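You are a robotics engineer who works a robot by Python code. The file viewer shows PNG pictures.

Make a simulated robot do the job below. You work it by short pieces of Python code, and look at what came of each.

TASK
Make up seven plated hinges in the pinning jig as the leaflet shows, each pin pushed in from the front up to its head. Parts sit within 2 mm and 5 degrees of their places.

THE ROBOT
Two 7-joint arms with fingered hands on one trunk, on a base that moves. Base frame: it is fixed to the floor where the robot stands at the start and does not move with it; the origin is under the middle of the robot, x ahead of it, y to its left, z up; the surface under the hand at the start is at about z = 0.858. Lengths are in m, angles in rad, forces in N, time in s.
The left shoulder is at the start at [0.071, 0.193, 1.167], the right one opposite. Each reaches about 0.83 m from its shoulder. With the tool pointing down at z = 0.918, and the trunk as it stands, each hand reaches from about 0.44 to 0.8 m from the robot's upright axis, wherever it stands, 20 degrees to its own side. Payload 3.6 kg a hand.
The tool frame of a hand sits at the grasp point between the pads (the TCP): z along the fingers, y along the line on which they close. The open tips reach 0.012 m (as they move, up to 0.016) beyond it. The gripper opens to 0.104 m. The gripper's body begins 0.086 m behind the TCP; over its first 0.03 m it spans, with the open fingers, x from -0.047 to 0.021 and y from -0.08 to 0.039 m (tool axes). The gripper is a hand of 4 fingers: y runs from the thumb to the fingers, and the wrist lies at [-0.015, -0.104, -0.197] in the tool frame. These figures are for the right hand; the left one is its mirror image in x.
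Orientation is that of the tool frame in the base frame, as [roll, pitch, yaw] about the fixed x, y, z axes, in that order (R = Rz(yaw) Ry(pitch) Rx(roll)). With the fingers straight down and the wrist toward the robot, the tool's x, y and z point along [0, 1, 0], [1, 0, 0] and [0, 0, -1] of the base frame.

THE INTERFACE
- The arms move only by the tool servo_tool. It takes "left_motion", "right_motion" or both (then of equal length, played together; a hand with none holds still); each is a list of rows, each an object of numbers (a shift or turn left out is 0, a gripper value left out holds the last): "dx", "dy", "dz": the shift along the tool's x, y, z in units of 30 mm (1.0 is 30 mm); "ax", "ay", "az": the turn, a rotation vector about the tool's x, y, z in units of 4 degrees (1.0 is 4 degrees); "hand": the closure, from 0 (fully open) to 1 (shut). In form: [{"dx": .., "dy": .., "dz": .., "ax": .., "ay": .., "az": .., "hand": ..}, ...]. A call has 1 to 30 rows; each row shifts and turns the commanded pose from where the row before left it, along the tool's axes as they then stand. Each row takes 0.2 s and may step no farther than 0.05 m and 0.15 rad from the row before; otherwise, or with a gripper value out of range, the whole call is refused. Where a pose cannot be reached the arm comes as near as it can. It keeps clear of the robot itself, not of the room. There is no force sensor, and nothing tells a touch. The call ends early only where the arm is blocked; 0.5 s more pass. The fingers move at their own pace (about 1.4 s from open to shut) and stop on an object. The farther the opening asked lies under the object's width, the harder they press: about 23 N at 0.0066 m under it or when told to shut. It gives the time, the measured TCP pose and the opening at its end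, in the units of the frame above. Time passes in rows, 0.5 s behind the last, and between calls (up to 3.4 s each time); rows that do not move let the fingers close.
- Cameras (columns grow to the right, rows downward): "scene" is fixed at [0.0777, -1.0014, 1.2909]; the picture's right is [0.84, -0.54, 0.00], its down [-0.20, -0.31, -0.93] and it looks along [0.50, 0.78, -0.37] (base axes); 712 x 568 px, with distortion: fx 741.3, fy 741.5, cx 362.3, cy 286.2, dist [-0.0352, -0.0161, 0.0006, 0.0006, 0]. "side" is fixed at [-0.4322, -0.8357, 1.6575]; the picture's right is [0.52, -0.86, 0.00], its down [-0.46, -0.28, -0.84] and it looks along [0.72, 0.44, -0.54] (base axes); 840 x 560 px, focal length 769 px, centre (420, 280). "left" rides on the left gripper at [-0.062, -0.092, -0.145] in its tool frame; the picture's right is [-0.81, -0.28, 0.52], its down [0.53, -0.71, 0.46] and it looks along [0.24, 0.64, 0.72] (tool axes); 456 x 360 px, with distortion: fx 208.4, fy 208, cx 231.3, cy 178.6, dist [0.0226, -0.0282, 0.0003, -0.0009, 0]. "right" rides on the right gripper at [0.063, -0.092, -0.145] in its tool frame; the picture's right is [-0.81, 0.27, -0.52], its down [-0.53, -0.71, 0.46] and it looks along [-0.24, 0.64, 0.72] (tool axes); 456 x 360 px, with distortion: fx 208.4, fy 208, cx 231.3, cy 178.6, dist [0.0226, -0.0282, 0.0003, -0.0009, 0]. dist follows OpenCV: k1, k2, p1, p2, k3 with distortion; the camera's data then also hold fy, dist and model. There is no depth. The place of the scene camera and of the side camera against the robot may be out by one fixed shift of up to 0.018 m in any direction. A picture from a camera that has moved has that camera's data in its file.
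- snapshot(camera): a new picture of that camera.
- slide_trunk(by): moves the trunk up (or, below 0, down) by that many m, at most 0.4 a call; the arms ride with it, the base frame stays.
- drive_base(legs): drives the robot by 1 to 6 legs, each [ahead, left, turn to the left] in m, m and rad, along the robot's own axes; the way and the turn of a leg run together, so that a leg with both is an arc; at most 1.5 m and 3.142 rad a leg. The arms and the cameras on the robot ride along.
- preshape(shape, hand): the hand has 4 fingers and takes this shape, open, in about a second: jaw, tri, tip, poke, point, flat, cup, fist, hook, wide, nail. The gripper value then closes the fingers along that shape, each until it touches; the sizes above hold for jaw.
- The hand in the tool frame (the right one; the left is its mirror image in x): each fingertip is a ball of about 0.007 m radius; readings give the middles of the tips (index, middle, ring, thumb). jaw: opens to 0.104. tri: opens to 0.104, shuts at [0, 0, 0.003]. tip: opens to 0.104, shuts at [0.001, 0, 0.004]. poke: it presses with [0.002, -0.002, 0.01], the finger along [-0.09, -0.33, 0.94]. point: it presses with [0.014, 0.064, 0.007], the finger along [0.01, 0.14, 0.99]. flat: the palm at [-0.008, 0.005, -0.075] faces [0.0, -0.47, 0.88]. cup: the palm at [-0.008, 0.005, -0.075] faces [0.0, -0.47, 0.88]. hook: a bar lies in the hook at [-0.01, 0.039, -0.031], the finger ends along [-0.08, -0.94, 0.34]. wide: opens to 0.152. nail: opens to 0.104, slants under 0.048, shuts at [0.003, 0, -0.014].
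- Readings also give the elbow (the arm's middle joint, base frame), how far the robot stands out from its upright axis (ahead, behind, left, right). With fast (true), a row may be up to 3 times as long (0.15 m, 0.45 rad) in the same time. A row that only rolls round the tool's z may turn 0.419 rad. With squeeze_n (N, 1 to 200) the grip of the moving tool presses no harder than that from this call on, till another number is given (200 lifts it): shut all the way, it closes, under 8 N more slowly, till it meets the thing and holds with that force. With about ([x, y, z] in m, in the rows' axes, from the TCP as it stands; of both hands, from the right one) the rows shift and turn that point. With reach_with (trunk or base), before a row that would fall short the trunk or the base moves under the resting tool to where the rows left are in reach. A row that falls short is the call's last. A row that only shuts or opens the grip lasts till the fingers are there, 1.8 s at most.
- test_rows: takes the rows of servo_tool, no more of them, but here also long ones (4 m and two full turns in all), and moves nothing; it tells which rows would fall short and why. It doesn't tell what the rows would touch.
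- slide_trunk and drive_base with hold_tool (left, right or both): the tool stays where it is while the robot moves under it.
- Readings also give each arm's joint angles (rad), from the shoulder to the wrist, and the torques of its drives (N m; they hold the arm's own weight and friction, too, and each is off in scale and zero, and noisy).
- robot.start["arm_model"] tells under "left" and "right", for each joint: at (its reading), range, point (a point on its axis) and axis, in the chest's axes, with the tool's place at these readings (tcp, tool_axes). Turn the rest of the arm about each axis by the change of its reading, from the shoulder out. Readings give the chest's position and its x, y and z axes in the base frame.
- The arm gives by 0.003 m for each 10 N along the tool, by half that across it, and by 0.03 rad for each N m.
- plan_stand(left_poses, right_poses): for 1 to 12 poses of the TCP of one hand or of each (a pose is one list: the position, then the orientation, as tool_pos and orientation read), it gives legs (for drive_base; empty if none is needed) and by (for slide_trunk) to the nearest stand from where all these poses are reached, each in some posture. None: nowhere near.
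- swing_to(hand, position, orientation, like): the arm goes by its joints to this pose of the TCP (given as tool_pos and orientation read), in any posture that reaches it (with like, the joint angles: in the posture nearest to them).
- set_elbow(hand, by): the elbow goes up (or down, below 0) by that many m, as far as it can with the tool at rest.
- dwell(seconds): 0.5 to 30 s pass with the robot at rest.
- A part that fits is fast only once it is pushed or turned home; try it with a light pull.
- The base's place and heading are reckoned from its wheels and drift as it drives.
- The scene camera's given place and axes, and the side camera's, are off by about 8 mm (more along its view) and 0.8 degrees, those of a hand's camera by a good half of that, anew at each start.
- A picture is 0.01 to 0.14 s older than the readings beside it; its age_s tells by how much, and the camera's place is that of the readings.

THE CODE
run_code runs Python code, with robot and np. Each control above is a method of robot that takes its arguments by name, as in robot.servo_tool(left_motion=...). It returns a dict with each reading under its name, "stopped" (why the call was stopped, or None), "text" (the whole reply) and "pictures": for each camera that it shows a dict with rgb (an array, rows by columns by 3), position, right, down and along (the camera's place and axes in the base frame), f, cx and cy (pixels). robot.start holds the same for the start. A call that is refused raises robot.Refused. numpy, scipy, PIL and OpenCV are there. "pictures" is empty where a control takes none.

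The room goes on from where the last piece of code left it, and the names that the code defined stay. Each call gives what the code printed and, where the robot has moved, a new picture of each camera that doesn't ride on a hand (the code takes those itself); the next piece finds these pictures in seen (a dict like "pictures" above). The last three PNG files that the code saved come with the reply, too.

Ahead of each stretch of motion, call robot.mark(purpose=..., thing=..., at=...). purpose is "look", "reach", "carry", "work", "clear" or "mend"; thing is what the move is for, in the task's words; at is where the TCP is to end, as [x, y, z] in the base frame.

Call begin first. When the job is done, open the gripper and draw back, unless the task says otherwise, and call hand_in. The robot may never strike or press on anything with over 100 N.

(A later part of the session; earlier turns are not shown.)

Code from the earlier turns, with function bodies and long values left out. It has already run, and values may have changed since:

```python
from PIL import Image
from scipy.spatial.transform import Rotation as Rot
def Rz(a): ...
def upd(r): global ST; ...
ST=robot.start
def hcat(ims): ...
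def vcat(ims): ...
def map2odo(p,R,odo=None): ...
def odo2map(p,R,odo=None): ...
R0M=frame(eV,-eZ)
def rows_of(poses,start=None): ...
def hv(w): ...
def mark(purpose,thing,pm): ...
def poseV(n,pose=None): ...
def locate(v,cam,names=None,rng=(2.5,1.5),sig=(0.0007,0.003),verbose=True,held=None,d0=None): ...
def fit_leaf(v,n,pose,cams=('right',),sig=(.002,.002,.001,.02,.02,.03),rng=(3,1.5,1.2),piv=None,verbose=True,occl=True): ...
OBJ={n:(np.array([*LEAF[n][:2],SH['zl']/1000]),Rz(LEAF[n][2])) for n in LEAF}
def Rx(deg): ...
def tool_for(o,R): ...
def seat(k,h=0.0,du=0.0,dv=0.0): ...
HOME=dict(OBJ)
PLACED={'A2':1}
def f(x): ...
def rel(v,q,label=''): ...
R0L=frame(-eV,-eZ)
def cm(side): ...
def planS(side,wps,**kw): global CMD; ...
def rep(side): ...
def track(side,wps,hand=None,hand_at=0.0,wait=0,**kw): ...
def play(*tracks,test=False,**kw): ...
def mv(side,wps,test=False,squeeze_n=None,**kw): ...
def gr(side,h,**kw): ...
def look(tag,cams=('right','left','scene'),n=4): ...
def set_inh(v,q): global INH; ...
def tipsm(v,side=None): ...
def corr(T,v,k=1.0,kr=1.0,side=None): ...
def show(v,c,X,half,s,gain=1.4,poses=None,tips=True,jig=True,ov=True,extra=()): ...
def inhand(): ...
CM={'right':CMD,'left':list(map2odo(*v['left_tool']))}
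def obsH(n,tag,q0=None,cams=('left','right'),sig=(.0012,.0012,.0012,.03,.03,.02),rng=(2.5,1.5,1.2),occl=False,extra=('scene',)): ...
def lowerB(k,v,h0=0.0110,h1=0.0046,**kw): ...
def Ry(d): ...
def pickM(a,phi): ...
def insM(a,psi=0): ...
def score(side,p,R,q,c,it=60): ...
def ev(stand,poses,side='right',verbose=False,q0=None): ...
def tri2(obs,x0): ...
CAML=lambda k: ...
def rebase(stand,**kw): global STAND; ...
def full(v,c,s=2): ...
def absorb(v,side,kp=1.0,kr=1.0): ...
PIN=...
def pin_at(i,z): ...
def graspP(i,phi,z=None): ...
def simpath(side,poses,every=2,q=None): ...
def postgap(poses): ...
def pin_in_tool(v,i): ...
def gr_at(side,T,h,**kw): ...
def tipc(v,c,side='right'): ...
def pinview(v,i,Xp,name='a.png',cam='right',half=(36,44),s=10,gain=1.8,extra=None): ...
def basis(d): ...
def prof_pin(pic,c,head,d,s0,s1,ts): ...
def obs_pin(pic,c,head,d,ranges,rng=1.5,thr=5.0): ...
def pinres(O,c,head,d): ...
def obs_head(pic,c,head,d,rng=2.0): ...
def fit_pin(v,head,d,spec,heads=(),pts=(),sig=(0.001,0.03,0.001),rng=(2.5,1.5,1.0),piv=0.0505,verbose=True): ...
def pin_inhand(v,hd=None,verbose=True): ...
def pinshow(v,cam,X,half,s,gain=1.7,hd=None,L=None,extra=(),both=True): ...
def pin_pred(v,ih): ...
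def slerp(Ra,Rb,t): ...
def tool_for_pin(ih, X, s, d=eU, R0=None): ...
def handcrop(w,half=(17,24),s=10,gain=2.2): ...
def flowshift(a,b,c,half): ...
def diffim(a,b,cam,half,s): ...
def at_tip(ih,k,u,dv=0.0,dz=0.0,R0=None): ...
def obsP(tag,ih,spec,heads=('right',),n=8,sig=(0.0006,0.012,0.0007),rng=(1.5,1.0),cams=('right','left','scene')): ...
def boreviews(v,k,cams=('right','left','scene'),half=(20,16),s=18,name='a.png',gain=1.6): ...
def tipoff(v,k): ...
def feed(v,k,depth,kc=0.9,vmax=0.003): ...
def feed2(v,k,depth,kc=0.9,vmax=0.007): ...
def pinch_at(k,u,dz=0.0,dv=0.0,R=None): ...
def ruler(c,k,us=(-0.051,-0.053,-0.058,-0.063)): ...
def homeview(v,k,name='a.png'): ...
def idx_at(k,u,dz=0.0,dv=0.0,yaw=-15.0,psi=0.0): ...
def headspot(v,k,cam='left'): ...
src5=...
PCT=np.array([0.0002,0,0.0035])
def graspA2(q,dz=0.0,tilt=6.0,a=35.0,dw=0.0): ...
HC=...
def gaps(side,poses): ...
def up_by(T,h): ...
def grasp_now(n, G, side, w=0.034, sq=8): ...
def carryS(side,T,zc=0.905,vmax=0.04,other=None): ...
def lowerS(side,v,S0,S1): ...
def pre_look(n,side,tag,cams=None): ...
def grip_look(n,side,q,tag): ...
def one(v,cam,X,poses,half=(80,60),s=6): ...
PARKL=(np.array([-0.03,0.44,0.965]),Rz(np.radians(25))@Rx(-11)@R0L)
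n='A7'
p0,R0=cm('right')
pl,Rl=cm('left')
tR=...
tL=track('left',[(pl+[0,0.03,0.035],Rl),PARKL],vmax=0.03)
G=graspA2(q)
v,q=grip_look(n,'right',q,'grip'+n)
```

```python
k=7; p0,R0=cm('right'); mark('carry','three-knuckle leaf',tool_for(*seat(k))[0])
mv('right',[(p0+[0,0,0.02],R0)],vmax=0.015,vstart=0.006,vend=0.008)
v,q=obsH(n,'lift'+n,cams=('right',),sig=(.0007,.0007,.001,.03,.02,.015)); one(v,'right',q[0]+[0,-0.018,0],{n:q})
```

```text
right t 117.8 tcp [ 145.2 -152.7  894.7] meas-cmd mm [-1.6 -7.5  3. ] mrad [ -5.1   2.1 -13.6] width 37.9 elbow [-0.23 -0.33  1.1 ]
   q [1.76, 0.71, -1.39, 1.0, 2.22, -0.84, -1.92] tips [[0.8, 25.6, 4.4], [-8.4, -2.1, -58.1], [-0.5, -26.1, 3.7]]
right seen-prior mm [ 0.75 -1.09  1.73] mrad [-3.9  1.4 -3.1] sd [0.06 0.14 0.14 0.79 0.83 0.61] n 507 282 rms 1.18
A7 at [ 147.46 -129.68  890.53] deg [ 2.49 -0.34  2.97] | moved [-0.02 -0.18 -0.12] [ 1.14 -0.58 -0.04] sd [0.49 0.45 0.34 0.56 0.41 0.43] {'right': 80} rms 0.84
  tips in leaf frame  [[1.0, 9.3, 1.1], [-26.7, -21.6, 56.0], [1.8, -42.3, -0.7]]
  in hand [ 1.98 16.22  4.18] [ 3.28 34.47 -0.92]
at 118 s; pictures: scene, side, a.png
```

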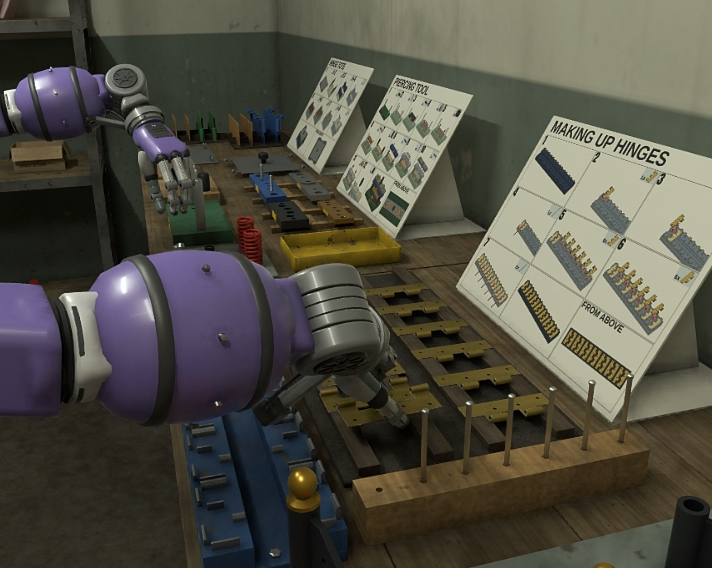

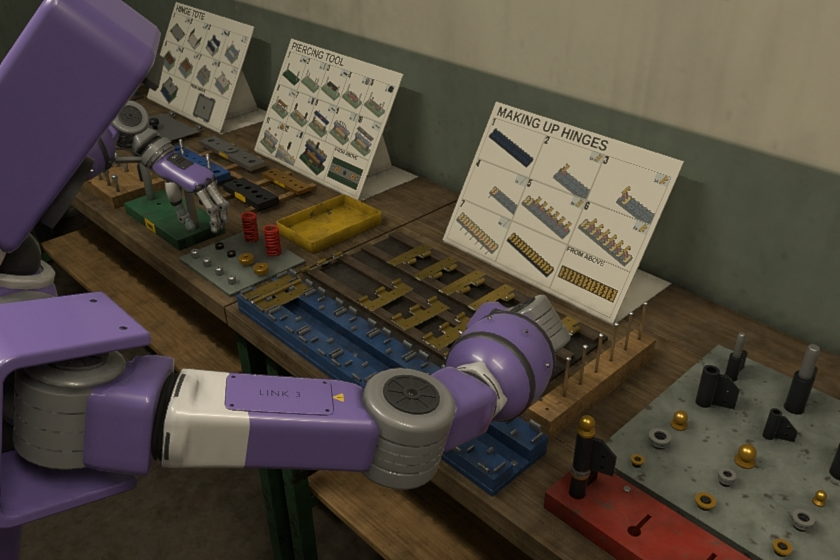

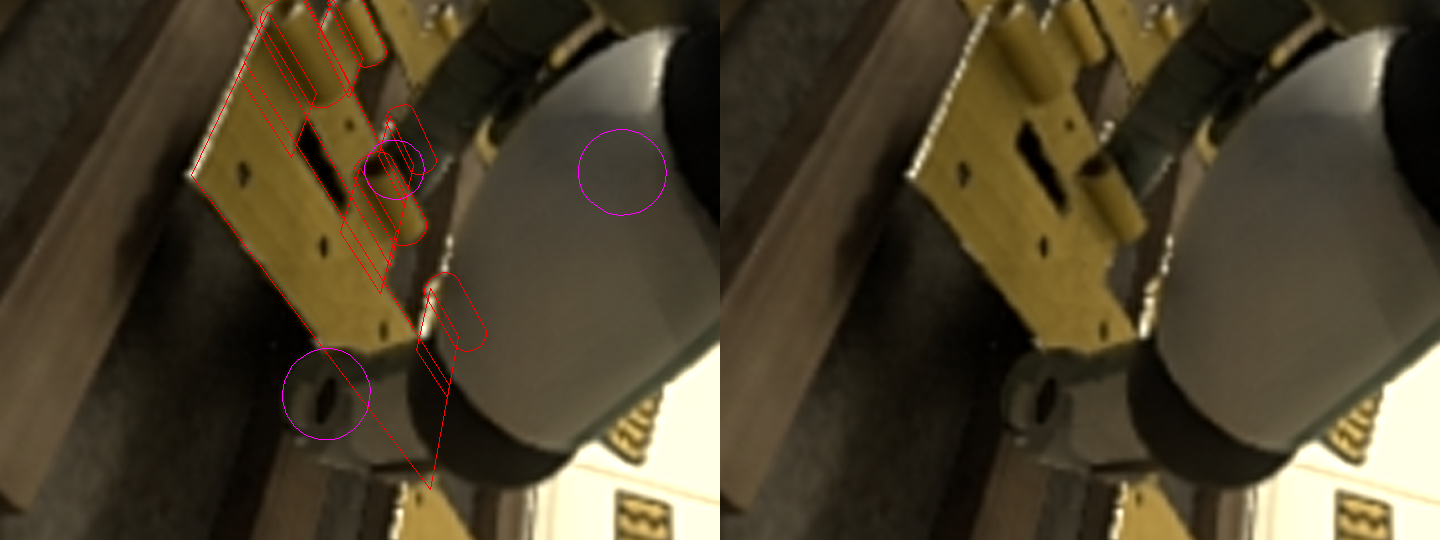

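```python
absorb(v,'right',0.9,0.7)
T=tool_for(*seat(k,0.0145)); p0,R0=cm('right'); zt=T[0][2]+0.005
tr=track('right',[(np.r_[p0[:2]+[-0.01,-0.008],zt],R0),(np.r_[T[0][:2]+[0.006,0.005],zt],T[1]),T],vmax=0.045,blend=0.006,acc=0.018,vstart=0.012,vend=0.006); print(len(tr[1]),gaps('right',tr[1]))
play(tr)
v,q=obsH(n,'hov'+n,cams=('right',),sig=(.0007,.0007,.001,.04,.03,.015),rng=(3,1.5,1.2)); one(v,'right',q[0]+[0,-0.018,0],{n:q}); print('err',np.round((q[0]-seat(k,0.0145)[0])*1000,2))
```

```text
7 {'post': 27, 'pins': 38}
right t 119.7 tcp [  -4.9 -283.9  903.5] meas-cmd mm [-4.2 -5.8  0.2] mrad [ 2.8 -0.1 -3.9] width 38.3 elbow [-0.38 -0.44  1.13]
   q [1.61, 1.33, -1.34, 1.58, 2.28, -0.78, -1.95] tips [[0.8, 25.6, 4.4], [-8.6, -3.1, -58.0], [-0.5, -26.1, 3.7]]
right seen-prior mm [ 0.62 -1.21 -0.39] mrad [ 3.  -2.1  2.5] sd [0.26 0.37 0.31 1.4  2.12 1.37] n 473 4 rms 0.67
A7 at [   0.48 -263.02  899.03] deg [-0.82 -0.85  0.33] | moved [-0.04 -0.11  0.06] [-0.99 -0.73  0.19] sd [0.45 0.4  0.34 0.43 0.3  0.37] {'right': 121} rms 0.60
  tips in leaf frame  [[1.2, 9.4, 1.5], [-25.7, -23.4, 56.2], [1.8, -42.2, -1.2]]
  in hand [ 2.23 16.09  4.35] [ 4.18 33.74 -1.42]
err [ 0.48 -1.32 -0.63]
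at 120 s; pictures: scene, side, a.png
```

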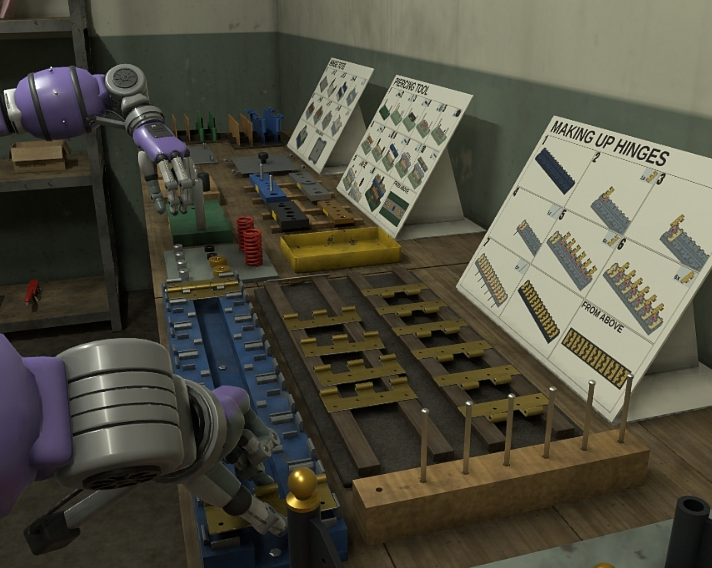

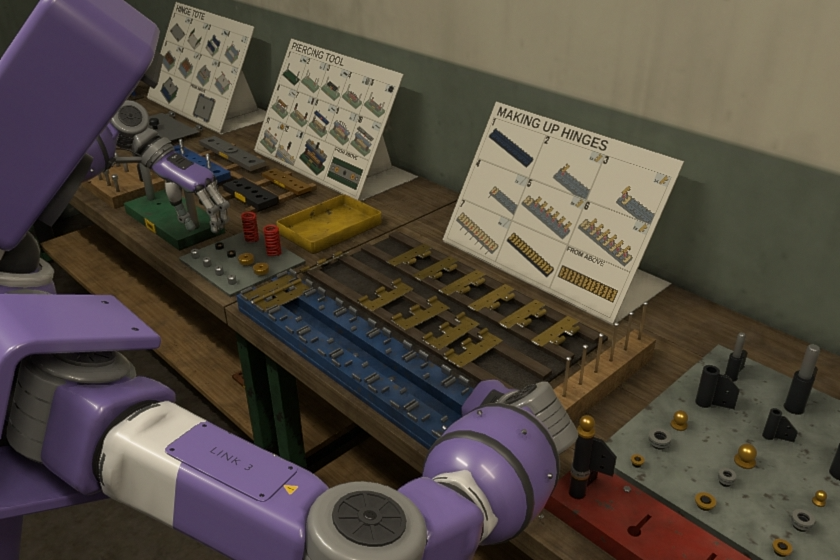

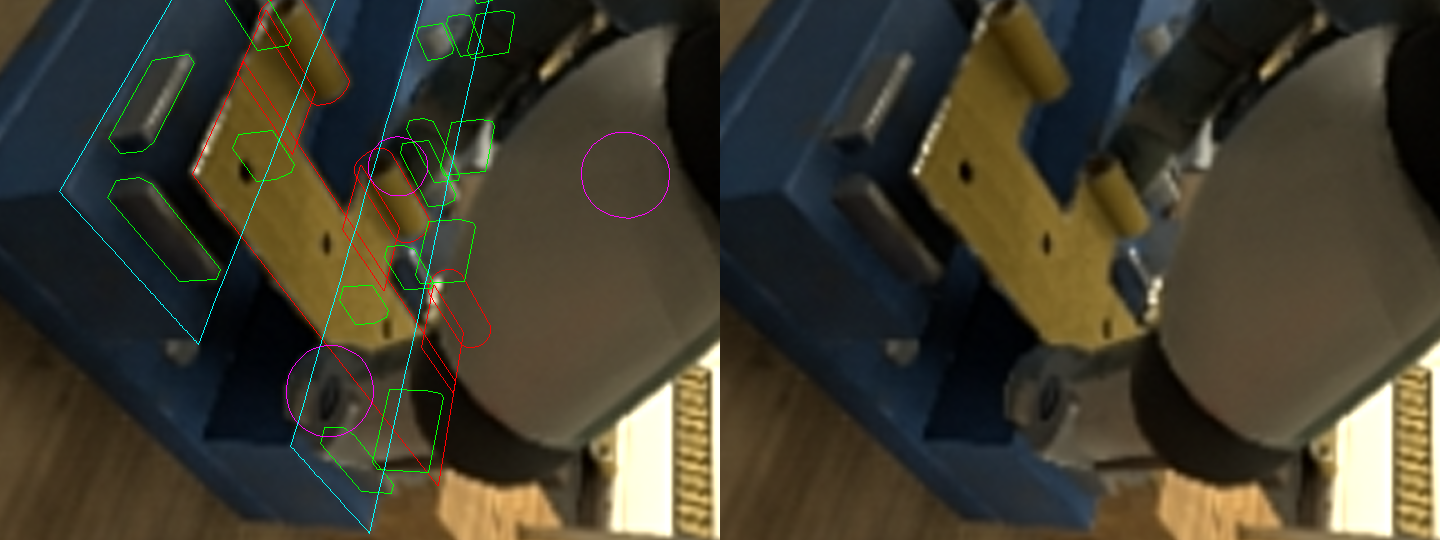

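```python
lowerS('right',v,seat(k,0.0115),seat(k,0.0002))
v,q=obsH(n,'low'+n,cams=('right',),sig=(.0007,.0007,.001,.03,.03,.015),occl=True); one(v,'right',q[0]+[0,-0.018,0],{n:q}); print('err',np.round((q[0]-seat(k)[0])*1000,2))
```

```text
right t 120.8 tcp [  -6.2 -282.8  889.9] meas-cmd mm [-4.9 -5.9  0.5] mrad [ 2.4 -2.6 -8.1] width 38.3 elbow [-0.38 -0.44  1.13]
   q [1.58, 1.31, -1.34, 1.56, 2.3, -0.77, -1.96] tips [[0.8, 25.6, 4.4], [-8.6, -3.1, -58.0], [-0.5, -26.1, 3.7]]
right seen-prior mm [ 0.88 -0.75  0.55] mrad [ 3.8 -1.9  0.9] sd [0.26 0.36 0.28 1.33 2.03 1.41] n 464 4 rms 0.76
A7 at [   0.26 -261.3   886.5 ] deg [0.12 0.82 0.03] | moved [ 0.02 -0.07  0.16] [0.08 0.81 0.12] sd [0.49 0.41 0.35 0.54 0.38 0.42] {'right': 56} rms 0.69
  tips in leaf frame  [[1.2, 9.5, 1.3], [-26.5, -23.3, 55.7], [1.7, -42.2, -1.3]]
  in hand [ 2.14 16.03  4.18] [ 4.08 34.55 -1.49]
err [0.26 0.4  1.34]
at 121 s; pictures: scene, side, a.png
```

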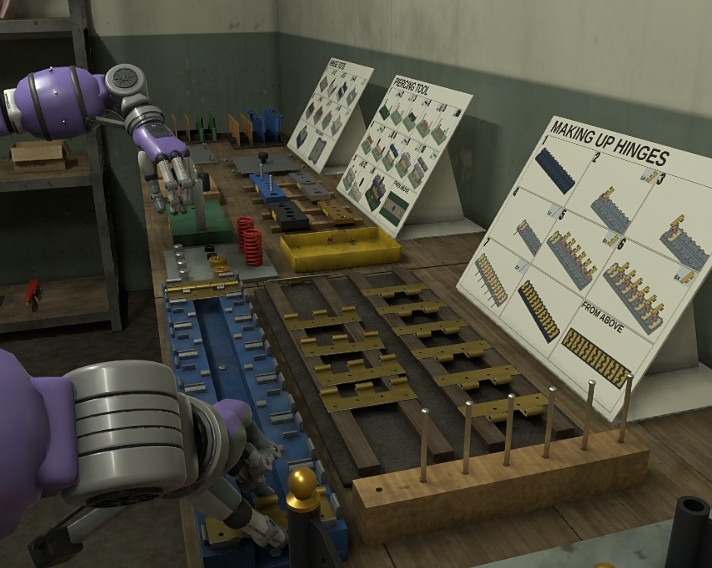

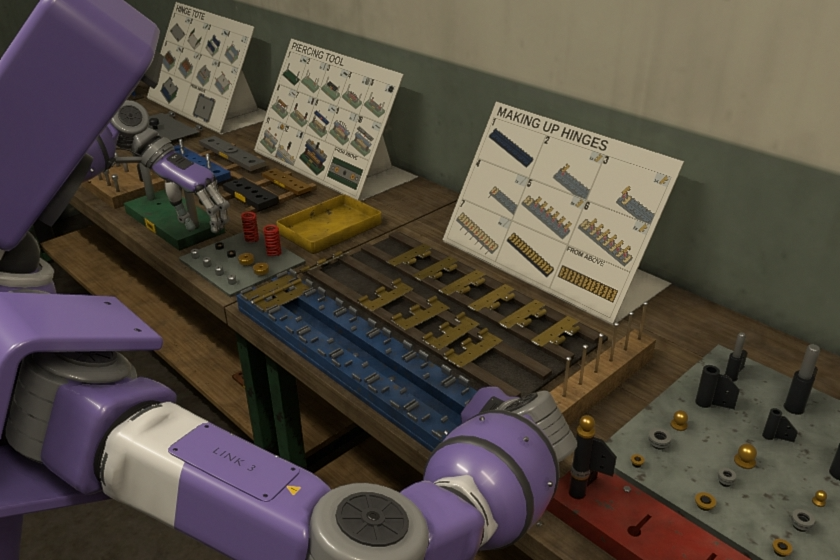

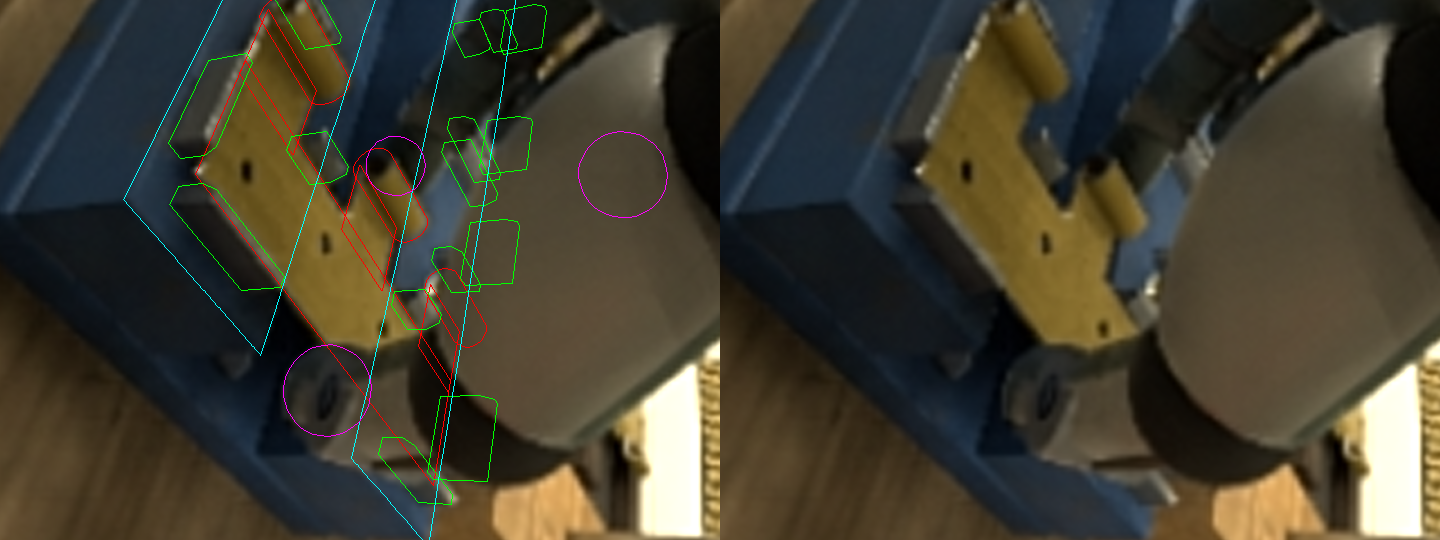

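```python
def release(n,k,side,w=0.047,cams=None):
    p0,R0=cm(side); mark('clear',('three' if n[0]=='A' else 'two')+'-knuckle leaf',p0+[0,0,0.03]); gr(side,hv(w))
    v=look('rel'+n,cams or (side,'scene'),n=5); locate(v,side,rng=(3,1.5),sig=(0.001,0.004),verbose=False)
    q=fit_leaf(v,n,seat(k,0.0002),(side,),sig=(.0004,.0004,.002,.04,.03,.006),rng=(3,1.5,1.2))
    Vx=poseV(n,q)[:8]; hz=(Vx[:,2]-poseV(n,seat(k))[:8,2])*1000; print('plate corners over the rails',np.round(hz[::2],1))
    ok=np.abs(hz).max()<1.2
    if ok: OBJ[n]=(np.r_[q[0][:2]*0.5+seat(k)[0][:2]*0.5,seat(k)[0][2]],np.eye(3)); PLACED[n]=k
    return v,q,ok
def to_pre(n,side,G,zc=0.912,h=0.013,**kw):
    p0,R0=cm(side); mark('reach',('three' if n[0]=='A' else 'two')+'-knuckle leaf',G[0])
    tr=track(side,[(np.r_[p0[:2],max(zc,p0[2])],R0),(np.r_[G[0][:2],zc-0.006],G[1]),up_by(G,h)],vmax=0.045,blend=0.008,acc=0.014,**kw); g=gaps(side,tr[1]); print(len(tr[1]),g); assert min(g.values())>15
    return play(tr)
def graspA3(q): o,R=q; return graspA2((o+R@[-0.0008,0,0],R),dz=0.0003,tilt=7.5)
v,q,ok=release(n,k,'right'); one(v,'right',q[0]+[0,-0.018,0],{n:q})
if ok:
    n='A6'; to_pre(n,'right',graspA3(OBJ[n])); v,q=pre_look(n,'right','pre'+n,('right','scene'))
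    show(v,'right',q[0]+[0,-0.018,0],(80,60),6,poses={n:q},gain=1.6).save('b.png')
```

```text
right t 122.3 tcp [  -6.3 -282.9  890.1] meas-cmd mm [-5.1 -6.1  0.7] mrad [ 2.4 -2.6 -8.1] width 46.2 elbow [-0.38 -0.44  1.13]
   q [1.58, 1.31, -1.34, 1.56, 2.3, -0.77, -1.96] tips [[-0.5, 29.9, 4.2], [-9.1, -3.9, -48.3], [0.6, -31.3, 2.3]]
A7 at [   0.06 -261.78  885.31] deg [-0.21 -0.14  0.09] | moved [ 0.09 -0.08  0.02] [-0.21 -0.14  0.09] sd [0.31 0.27 0.25 0.51 0.34 0.27] {'right': 62} rms 0.82
plate corners over the rails [0.1 0.2 0.3 0.4]
10 {'post': 27, 'pins': 65}
right t 124.8 tcp [140.7 -91.5 886.3] meas-cmd mm [-2.1 -6.8  0.1] mrad [ -5.3   4.7 -10.5] width 46.9 elbow [-0.23 -0.32  1.1 ]
   q [1.78, 0.68, -1.47, 1.16, 2.12, -0.64, -1.69] tips [[-0.5, 29.9, 4.2], [-9.1, -3.9, -48.3], [-0.1, -32.1, 2.8]]
right seen-prior mm [-0.02  0.58 -0.44] mrad [-2.4  4.  -0.9] sd [0.06 0.09 0.08 0.66 0.65 0.49] n 576 466 rms 1.18
A6 at [145.51 -68.17 869.16] deg [ 0.02  0.03 -0.11] | moved [-0.02 -0.2   0.01] [ 0.02  0.03 -0.24] sd [0.24 0.23 0.17 0.11 0.11 0.26] {'right': 123} rms 1.12
  tips in leaf frame  [[0.1, 14.1, 17.3], [-22.7, -25.7, 60.6], [-0.9, -47.5, 10.3]]
at 125 s; pictures: scene, side, a.png, b.png
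```

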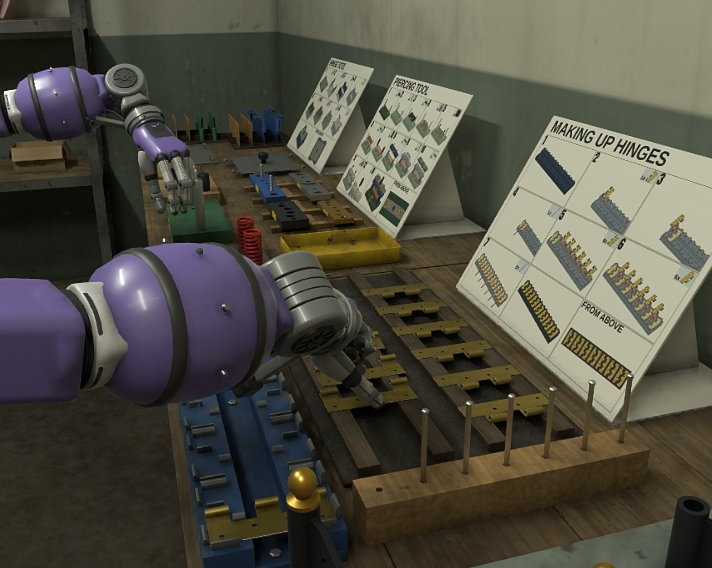

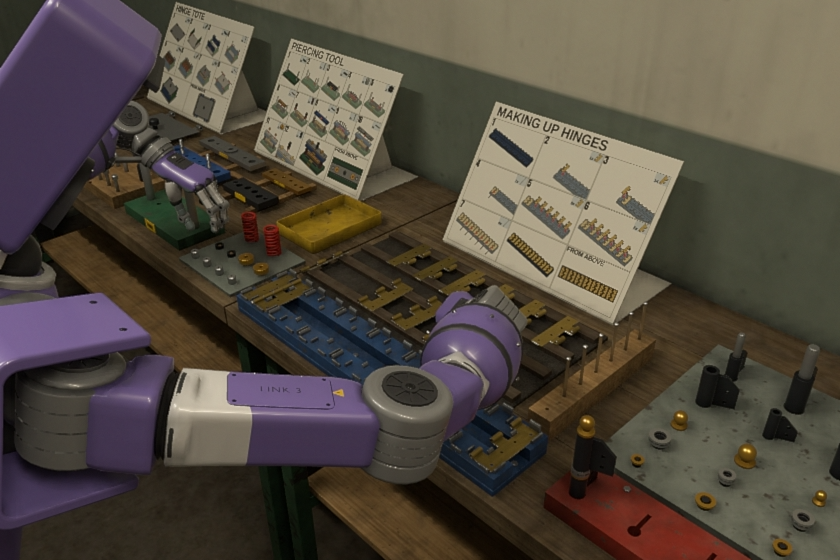

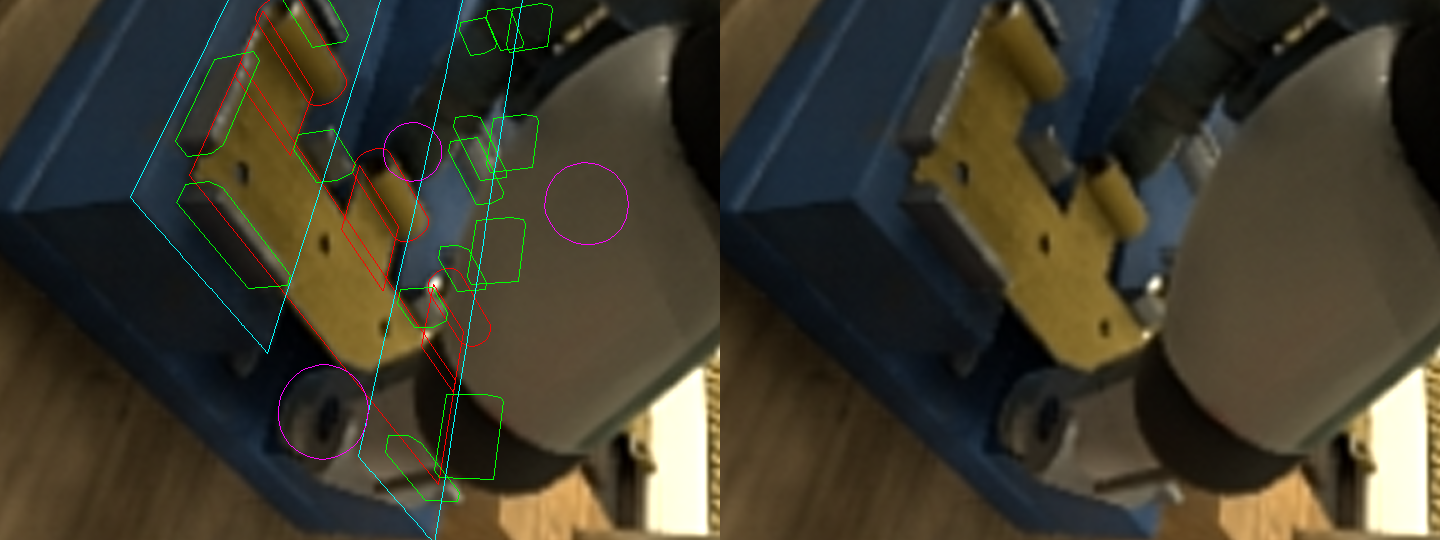

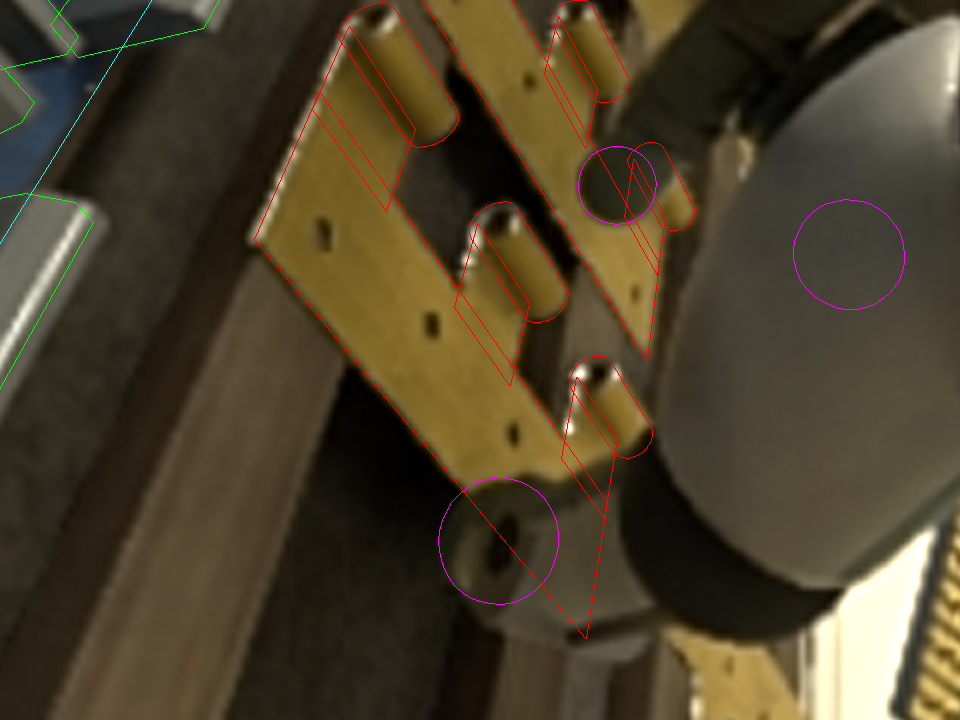

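```python
def carryA(side,T,zc=None):
    p0,R0=cm(side); zt=T[0][2]+0.005; dr=(T[0]-p0)[:2]; dr/=np.linalg.norm(dr)
    tr=track(side,[(p0+[0,0,0.016],R0),(np.r_[p0[:2]+0.012*dr,zt],R0),(np.r_[T[0][:2]-0.008*dr,zt],T[1]),T],vmax=0.045,blend=0.006,acc=0.016,vstart=0.005,vend=0.006)
    g=gaps(side,tr[1]); print(len(tr[1]),g); assert min(g.values())>15
    return play(tr)
def cycleA(n,k,v,q):
    grasp_now(n,corr(graspA3(q),v,0.8,0.0),'right')
    v,q=grip_look(n,'right',q,'grip'+n); ims=[show(v,'right',q[0]+[0,-0.018,0],(80,60),4,poses={n:q},gain=1.6)]
    T=(np.array(tipsm(v))/1000-q[0])@q[1]*1000
    if not(0.8<T[0,2]<5.2 and -3.6<T[2,2]<-0.2 and 0.033<ST['right_grip_width']<0.041): hcat(ims).save('a.png'); print('GRIP OFF'); return v,q,False
    absorb(v,'right',0.9,0.7); mark('carry','three-knuckle leaf',tool_for(*seat(k))[0])
    carryA('right',tool_for(*seat(k,0.0145)))
    v,q=obsH(n,'hov'+n,cams=('right',),sig=(.0007,.0007,.001,.04,.03,.015),rng=(3,1.5,1.2)); ims.append(show(v,'right',q[0]+[0,-0.018,0],(80,60),4,poses={n:q},gain=1.6))
    e=(q[0]-seat(k,0.0145)[0])*1000; an=np.degrees(Rot.from_matrix(q[1]).as_rotvec()); print('err',np.round(e,2))
    if np.abs(e).max()>3 or np.abs(an).max()>4 or ST['right_grip_width']<0.033: hcat(ims).save('a.png'); print('HOVER OFF'); return v,q,False
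    lowerS('right',v,seat(k,0.0115),seat(k,0.0))
    v,q=obsH(n,'low'+n,cams=('right',),sig=(.0007,.0007,.001,.03,.03,.015),occl=True); im=show(v,'right',q[0]+[0,-0.018,0],(80,60),4,poses={n:q},gain=1.6)
    hz=(poseV(n,q)[:8,2]-poseV(n,seat(k))[:8,2])*1000; print('corner heights',np.round(hz[::2],1))
    if hz.max()>3.5: vcat([hcat(ims),im]).save('a.png'); print('NOT DOWN'); return v,q,False
    v,q,ok=release(n,k,'right'); vcat([hcat(ims),hcat([im,show(v,'right',q[0]+[0,-0.018,0],(80,60),4,poses={n:q},gain=1.6)])]).save('a.png')
    return v,q,ok
v,q,ok=cycleA('A6',6,v,q)
if ok:
    n='A5'; to_pre(n,'right',graspA3(OBJ[n])); v,q=pre_look(n,'right','pre'+n,('right','scene'))
```

```text
right t 126.6 tcp [140.  -91.7 873.5] meas-cmd mm [-2.8 -6.3 -0. ] mrad [-7.3  4.3 -6.4] width 37.6 elbow [-0.23 -0.32  1.09]
   q [1.75, 0.68, -1.45, 1.14, 2.12, -0.64, -1.71] tips [[-0.1, 25.0, 3.8], [-8.9, -4.3, -52.4], [0.2, -27.3, 2.4]]
right seen-prior mm [-0.64  0.22  0.06] mrad [-3.5  2.9  3. ] sd [0.06 0.11 0.09 0.66 0.68 0.53] n 552 246 rms 1.23
A6 at [145.32 -68.64 869.65] deg [ 1.17  0.2  -0.04] | moved [-0.17 -0.47  0.1 ] [1.15 0.17 0.07] sd [0.58 0.51 0.36 0.43 0.27 0.42] {'right': 96} rms 0.97
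  tips in leaf frame  [[-0.9, 8.7, 4.0], [-25.9, -25.9, 51.6], [-1.9, -43.4, -0.7]]
  in hand [ 0.89 15.91  6.74] [ 5.99 34.97 -1.78]
8 {'post': 90, 'pins': 90}
right t 128.7 tcp [  -6.3 -195.8  904.3] meas-cmd mm [-3.2 -4.8  0.3] mrad [  6.3  -0.2 -13.8] width 36.9 elbow [-0.36 -0.43  1.13]
   q [1.7, 1.28, -1.47, 1.79, 2.12, -0.57, -1.67] tips [[-0.1, 25.0, 3.8], [-8.9, -2.4, -59.0], [0.2, -27.3, 2.4]]
right seen-prior mm [ 0.31 -0.19 -1.22] mrad [ 8.1 -1.3 -5.6] sd [0.17 0.12 0.15 0.86 1.22 0.97] n 580 136 rms 0.83
A6 at [   0.26 -174.84  898.39] deg [ 0.87  0.26 -0.69] | moved [-0.28 -0.2  -0.32] [ 0.41  0.33 -0.37] sd [0.48 0.45 0.34 0.42 0.3  0.4 ] {'right': 112} rms 0.60
  tips in leaf frame  [[-0.8, 9.0, 4.1], [-29.7, -24.2, 57.3], [-1.4, -43.2, -0.2]]
  in hand [ 1.11 15.68  6.78] [ 5.71 35.28 -1.29]
err [ 0.26 -0.38 -1.26]
right t 129.9 tcp [  -6.6 -196.1  889.5] meas-cmd mm [-3.4 -5.6 -1.5] mrad [ 1.5  0.6 -9.6] width 37.0 elbow [-0.36 -0.43  1.12]
   q [1.68, 1.26, -1.47, 1.77, 2.12, -0.56, -1.71] tips [[-0.1, 25.0, 3.8], [-8.9, -2.4, -59.0], [0.2, -27.3, 2.4]]
right seen-prior mm [ 0.65 -0.66 -0.84] mrad [ 3.8  1.3 -0.8] sd [0.18 0.13 0.14 0.84 1.16 1.02] n 551 137 rms 0.98
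A6 at [   0.23 -174.92  885.65] deg [-0.1   0.3   0.03] | moved [-0.1   0.03  0.15] [ 0.15  0.15 -0.24] sd [0.5  0.45 0.36 0.56 0.42 0.49] {'right': 51} rms 0.53
  tips in leaf frame  [[-0.8, 8.9, 3.9], [-29.7, -24.2, 57.2], [-1.3, -43.2, -0.3]]
  in hand [ 1.01 15.73  6.62] [ 5.64 35.42 -1.  ]
corner heights [0.8 0.8 0.3 0.3]
right t 131.4 tcp [  -6.7 -196.2  889.5] meas-cmd mm [-3.5 -5.6 -1.5] mrad [ 1.5  0.6 -9.6] width 46.4 elbow [-0.36 -0.43  1.12]
   q [1.68, 1.26, -1.47, 1.77, 2.12, -0.56, -1.71] tips [[0.6, 29.2, 4.3], [-8.9, -4.0, -48.3], [0.2, -31.5, 3.2]]
A6 at [   0.27 -174.83  885.05] deg [-0.28 -0.17  0.11] | moved [ 0.31 -0.37 -0.21] [-0.28 -0.17  0.11] sd [0.32 0.28 0.24 0.49 0.35 0.28] {'right': 59} rms 0.81
plate corners over the rails [-0.2 -0.1  0.1  0.2]
10 {'post': 90, 'pins': 106}
right t 133.9 tcp [149.5 -35.2 888.2] meas-cmd mm [-0.9 -8.5  2. ] mrad [ -4.2  -3.5 -14.5] width 46.2 elbow [-0.21 -0.28  1.09]
   q [1.78, 0.56, -1.47, 1.1, 2.06, -0.61, -1.62] tips [[0.6, 29.2, 4.3], [-9.1, -3.9, -46.7], [0.2, -31.5, 3.2]]
right seen-prior mm [ 0.97 -0.58  0.99] mrad [-1.4 -2.5 -2.6] sd [0.05 0.12 0.1  0.74 0.67 0.5 ] n 560 339 rms 1.15
A5 at [152.42 -10.03 869.2 ] deg [ 0.03 -0.01  1.69] | moved [-0.18 -0.21  0.04] [ 0.03 -0.01 -0.05] sd [0.31 0.24 0.17 0.11 0.11 0.31] {'right': 97} rms 1.01
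  tips in leaf frame  [[0.5, 12.2, 17.9], [-20.9, -26.6, 60.5], [0.2, -48.1, 11.2]]
at 134 s; pictures: scene, side, a.png
```

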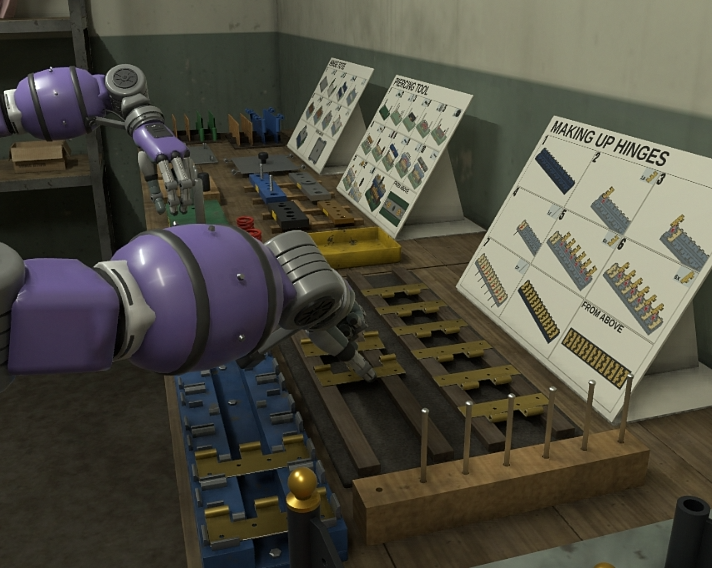

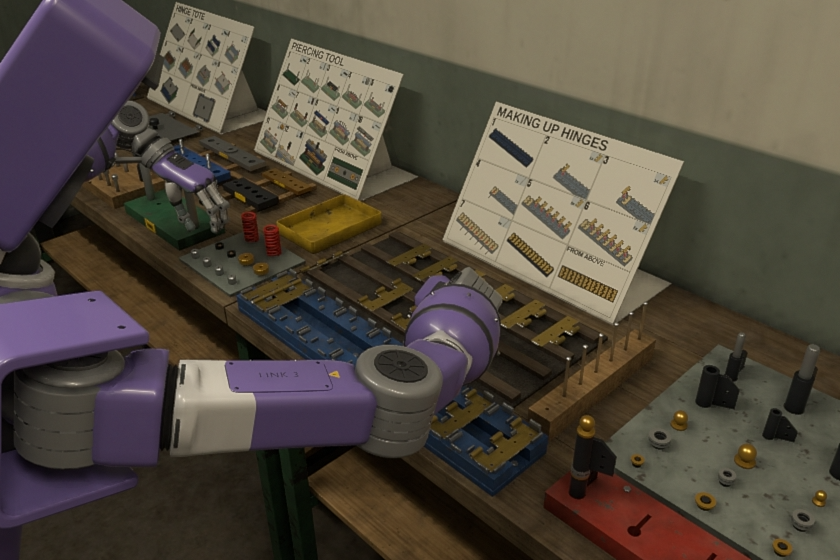

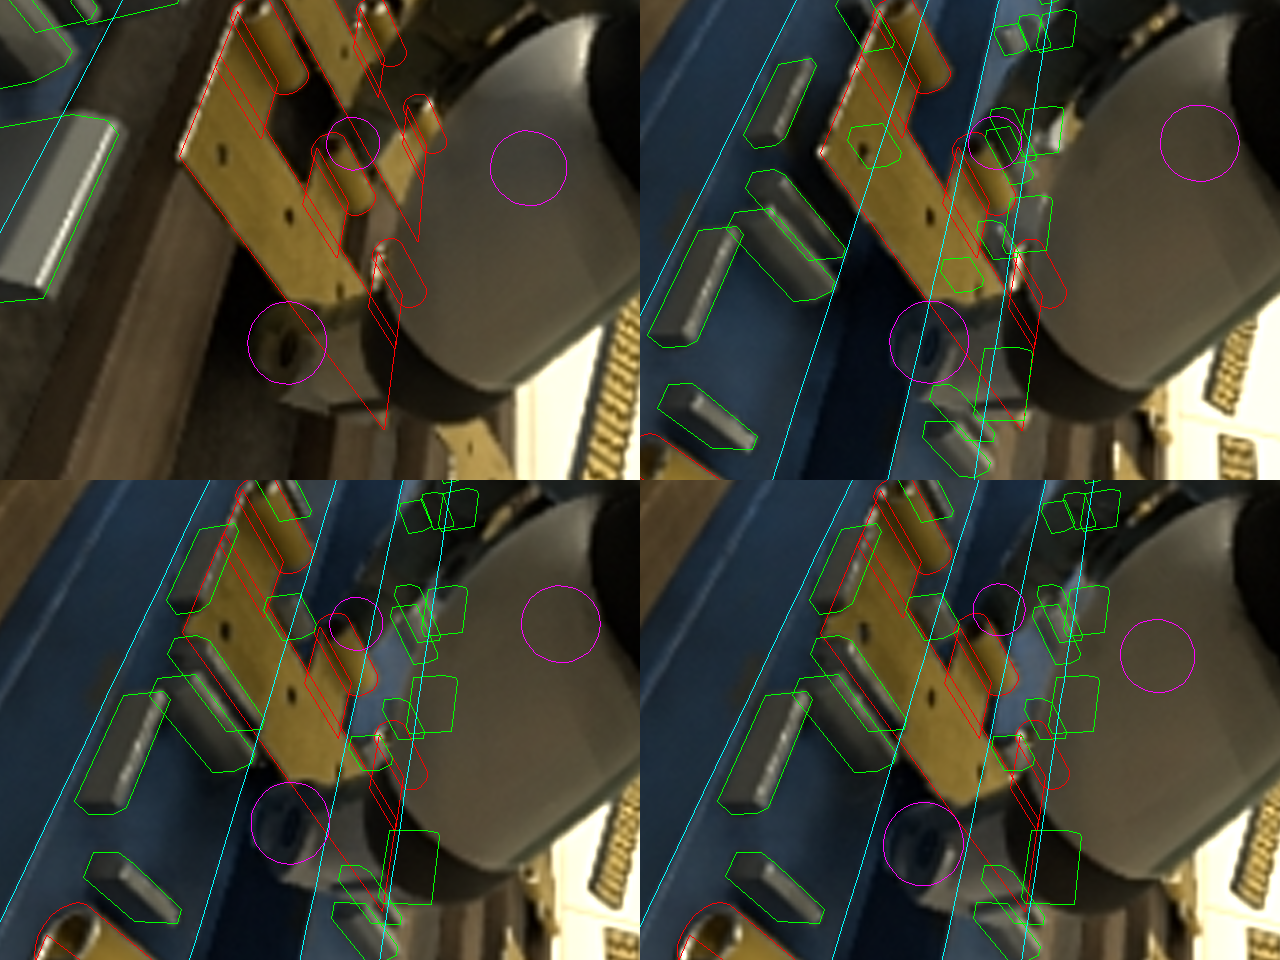

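```python
def graspA3(q): o,R=q; return graspA2((o+R@[-0.0003,0,0],R),dz=-0.0001,tilt=7.5)
import io,contextlib
def quiet(fn,*a,keep=('tips in','err','corner','OFF','NOT','STOP','rows:'),**kw):
    b=io.StringIO()
    try:
        with contextlib.redirect_stdout(b): r=fn(*a,**kw)
    finally: print('\n'.join(l for l in b.getvalue().split('\n') if any(x in l for x in keep)))
    return r
v,q,ok=quiet(cycleA,'A5',5,v,q)
if ok:
    Image.open('a.png').save('b.png')
    n='A4'; to_pre(n,'right',graspA3(OBJ[n])); v,q=pre_look(n,'right','pre'+n)
    v,q,ok=quiet(cycleA,'A4',4,v,q)
if ok:
    n='A3'; to_pre(n,'right',graspA3(OBJ[n])); v,q=pre_look(n,'right','pre'+n,('right','left'))
```

```text
tips in leaf frame  [[0.4, 9.1, 2.4], [-25.3, -24.7, 50.2], [0.9, -41.5, -1.2]]
  tips in leaf frame  [[0.4, 10.6, 2.5], [-26.2, -23.7, 54.1], [0.8, -41.8, -1.2]]
err [ 0.29 -0.17 -0.56]
  tips in leaf frame  [[0.3, 8.9, 2.1], [-24.6, -23.6, 53.9], [0.6, -42.8, -2.5]]
corner heights [-0.1  0.1  0.   0.2]
plate corners over the rails [-0.2  0.   0.2  0.4]
10 {'post': 154, 'pins': 166}
right t 143.5 tcp [150.3  41.3 886.7] meas-cmd mm [-0.5 -7.1  0.9] mrad [ 3.5  0.7 -2.2] width 46.2 elbow [-0.19 -0.25  1.1 ]
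   q [1.85, 0.43, -1.61, 1.15, 1.81, -0.44, -1.2] tips [[-0.1, 29.7, 3.6], [-9.0, -4.3, -48.2], [-0.4, -30.4, 3.0]]
right seen-prior mm [0.4  0.79 0.3 ] mrad [4.3 0.5 6.6] sd [0.06 0.12 0.09 0.92 0.69 0.59] n 506 271 rms 1.20
A4 at [153.61  64.85 869.2 ] deg [ 0.04 -0.01 -3.35] | moved [-0.29 -0.15  0.04] [ 0.04 -0.02  0.01] sd [0.33 0.23 0.17 0.11 0.11 0.31] {'right': 93} rms 1.04
  tips in leaf frame  [[0.5, 14.0, 18.0], [-21.7, -26.1, 60.6], [0.8, -45.6, 10.6]]
  tips in leaf frame  [[0.3, 9.7, 3.1], [-24.9, -26.0, 51.0], [0.0, -43.1, -1.3]]
  tips in leaf frame  [[-0.6, 9.2, 3.6], [-27.3, -24.2, 55.0], [0.4, -42.7, -0.3]]
err [ 0.87 -1.39  0.08]
  tips in leaf frame  [[-0.9, 9.4, 2.7], [-26.6, -24.1, 51.4], [-1.0, -42.9, -1.8]]
corner heights [-0.3 -0.1  0.2  0.3]
plate corners over the rails [-0.2 -0.1  0.3  0.4]
9 {'post': 226, 'pins': 228}
right t 152.1 tcp [146.4 128.  886.3] meas-cmd mm [-0.1 -6.9  0.5] mrad [  2.6  -0.  -15.7] width 46.2 elbow [-0.17 -0.18  1.1 ]
   q [1.84, 0.21, -1.6, 1.01, 1.75, -0.45, -1.16] tips [[0.0, 29.8, 4.1], [-9.1, -4.4, -46.8], [-0.3, -32.1, 3.1]]
right seen-prior mm [-0.31  0.87  0.17] mrad [ 1.3 -0.8 -4.9] sd [0.06 0.11 0.09 1.1  0.7  0.61] n 481 202 rms 1.26
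A3 at [148.41 151.86 869.11] deg [-0.01  0.02  0.25] | moved [-0.23  0.17 -0.03] [-0.01  0.02 -0.17] sd [0.28 0.23 0.17 0.11 0.11 0.29] {'right': 95} rms 0.90
  tips in leaf frame  [[0.1, 13.8, 17.5], [-21.7, -26.2, 59.5], [-0.2, -47.6, 10.3]]
at 152 s; pictures: scene, side, b.png, a.png
```

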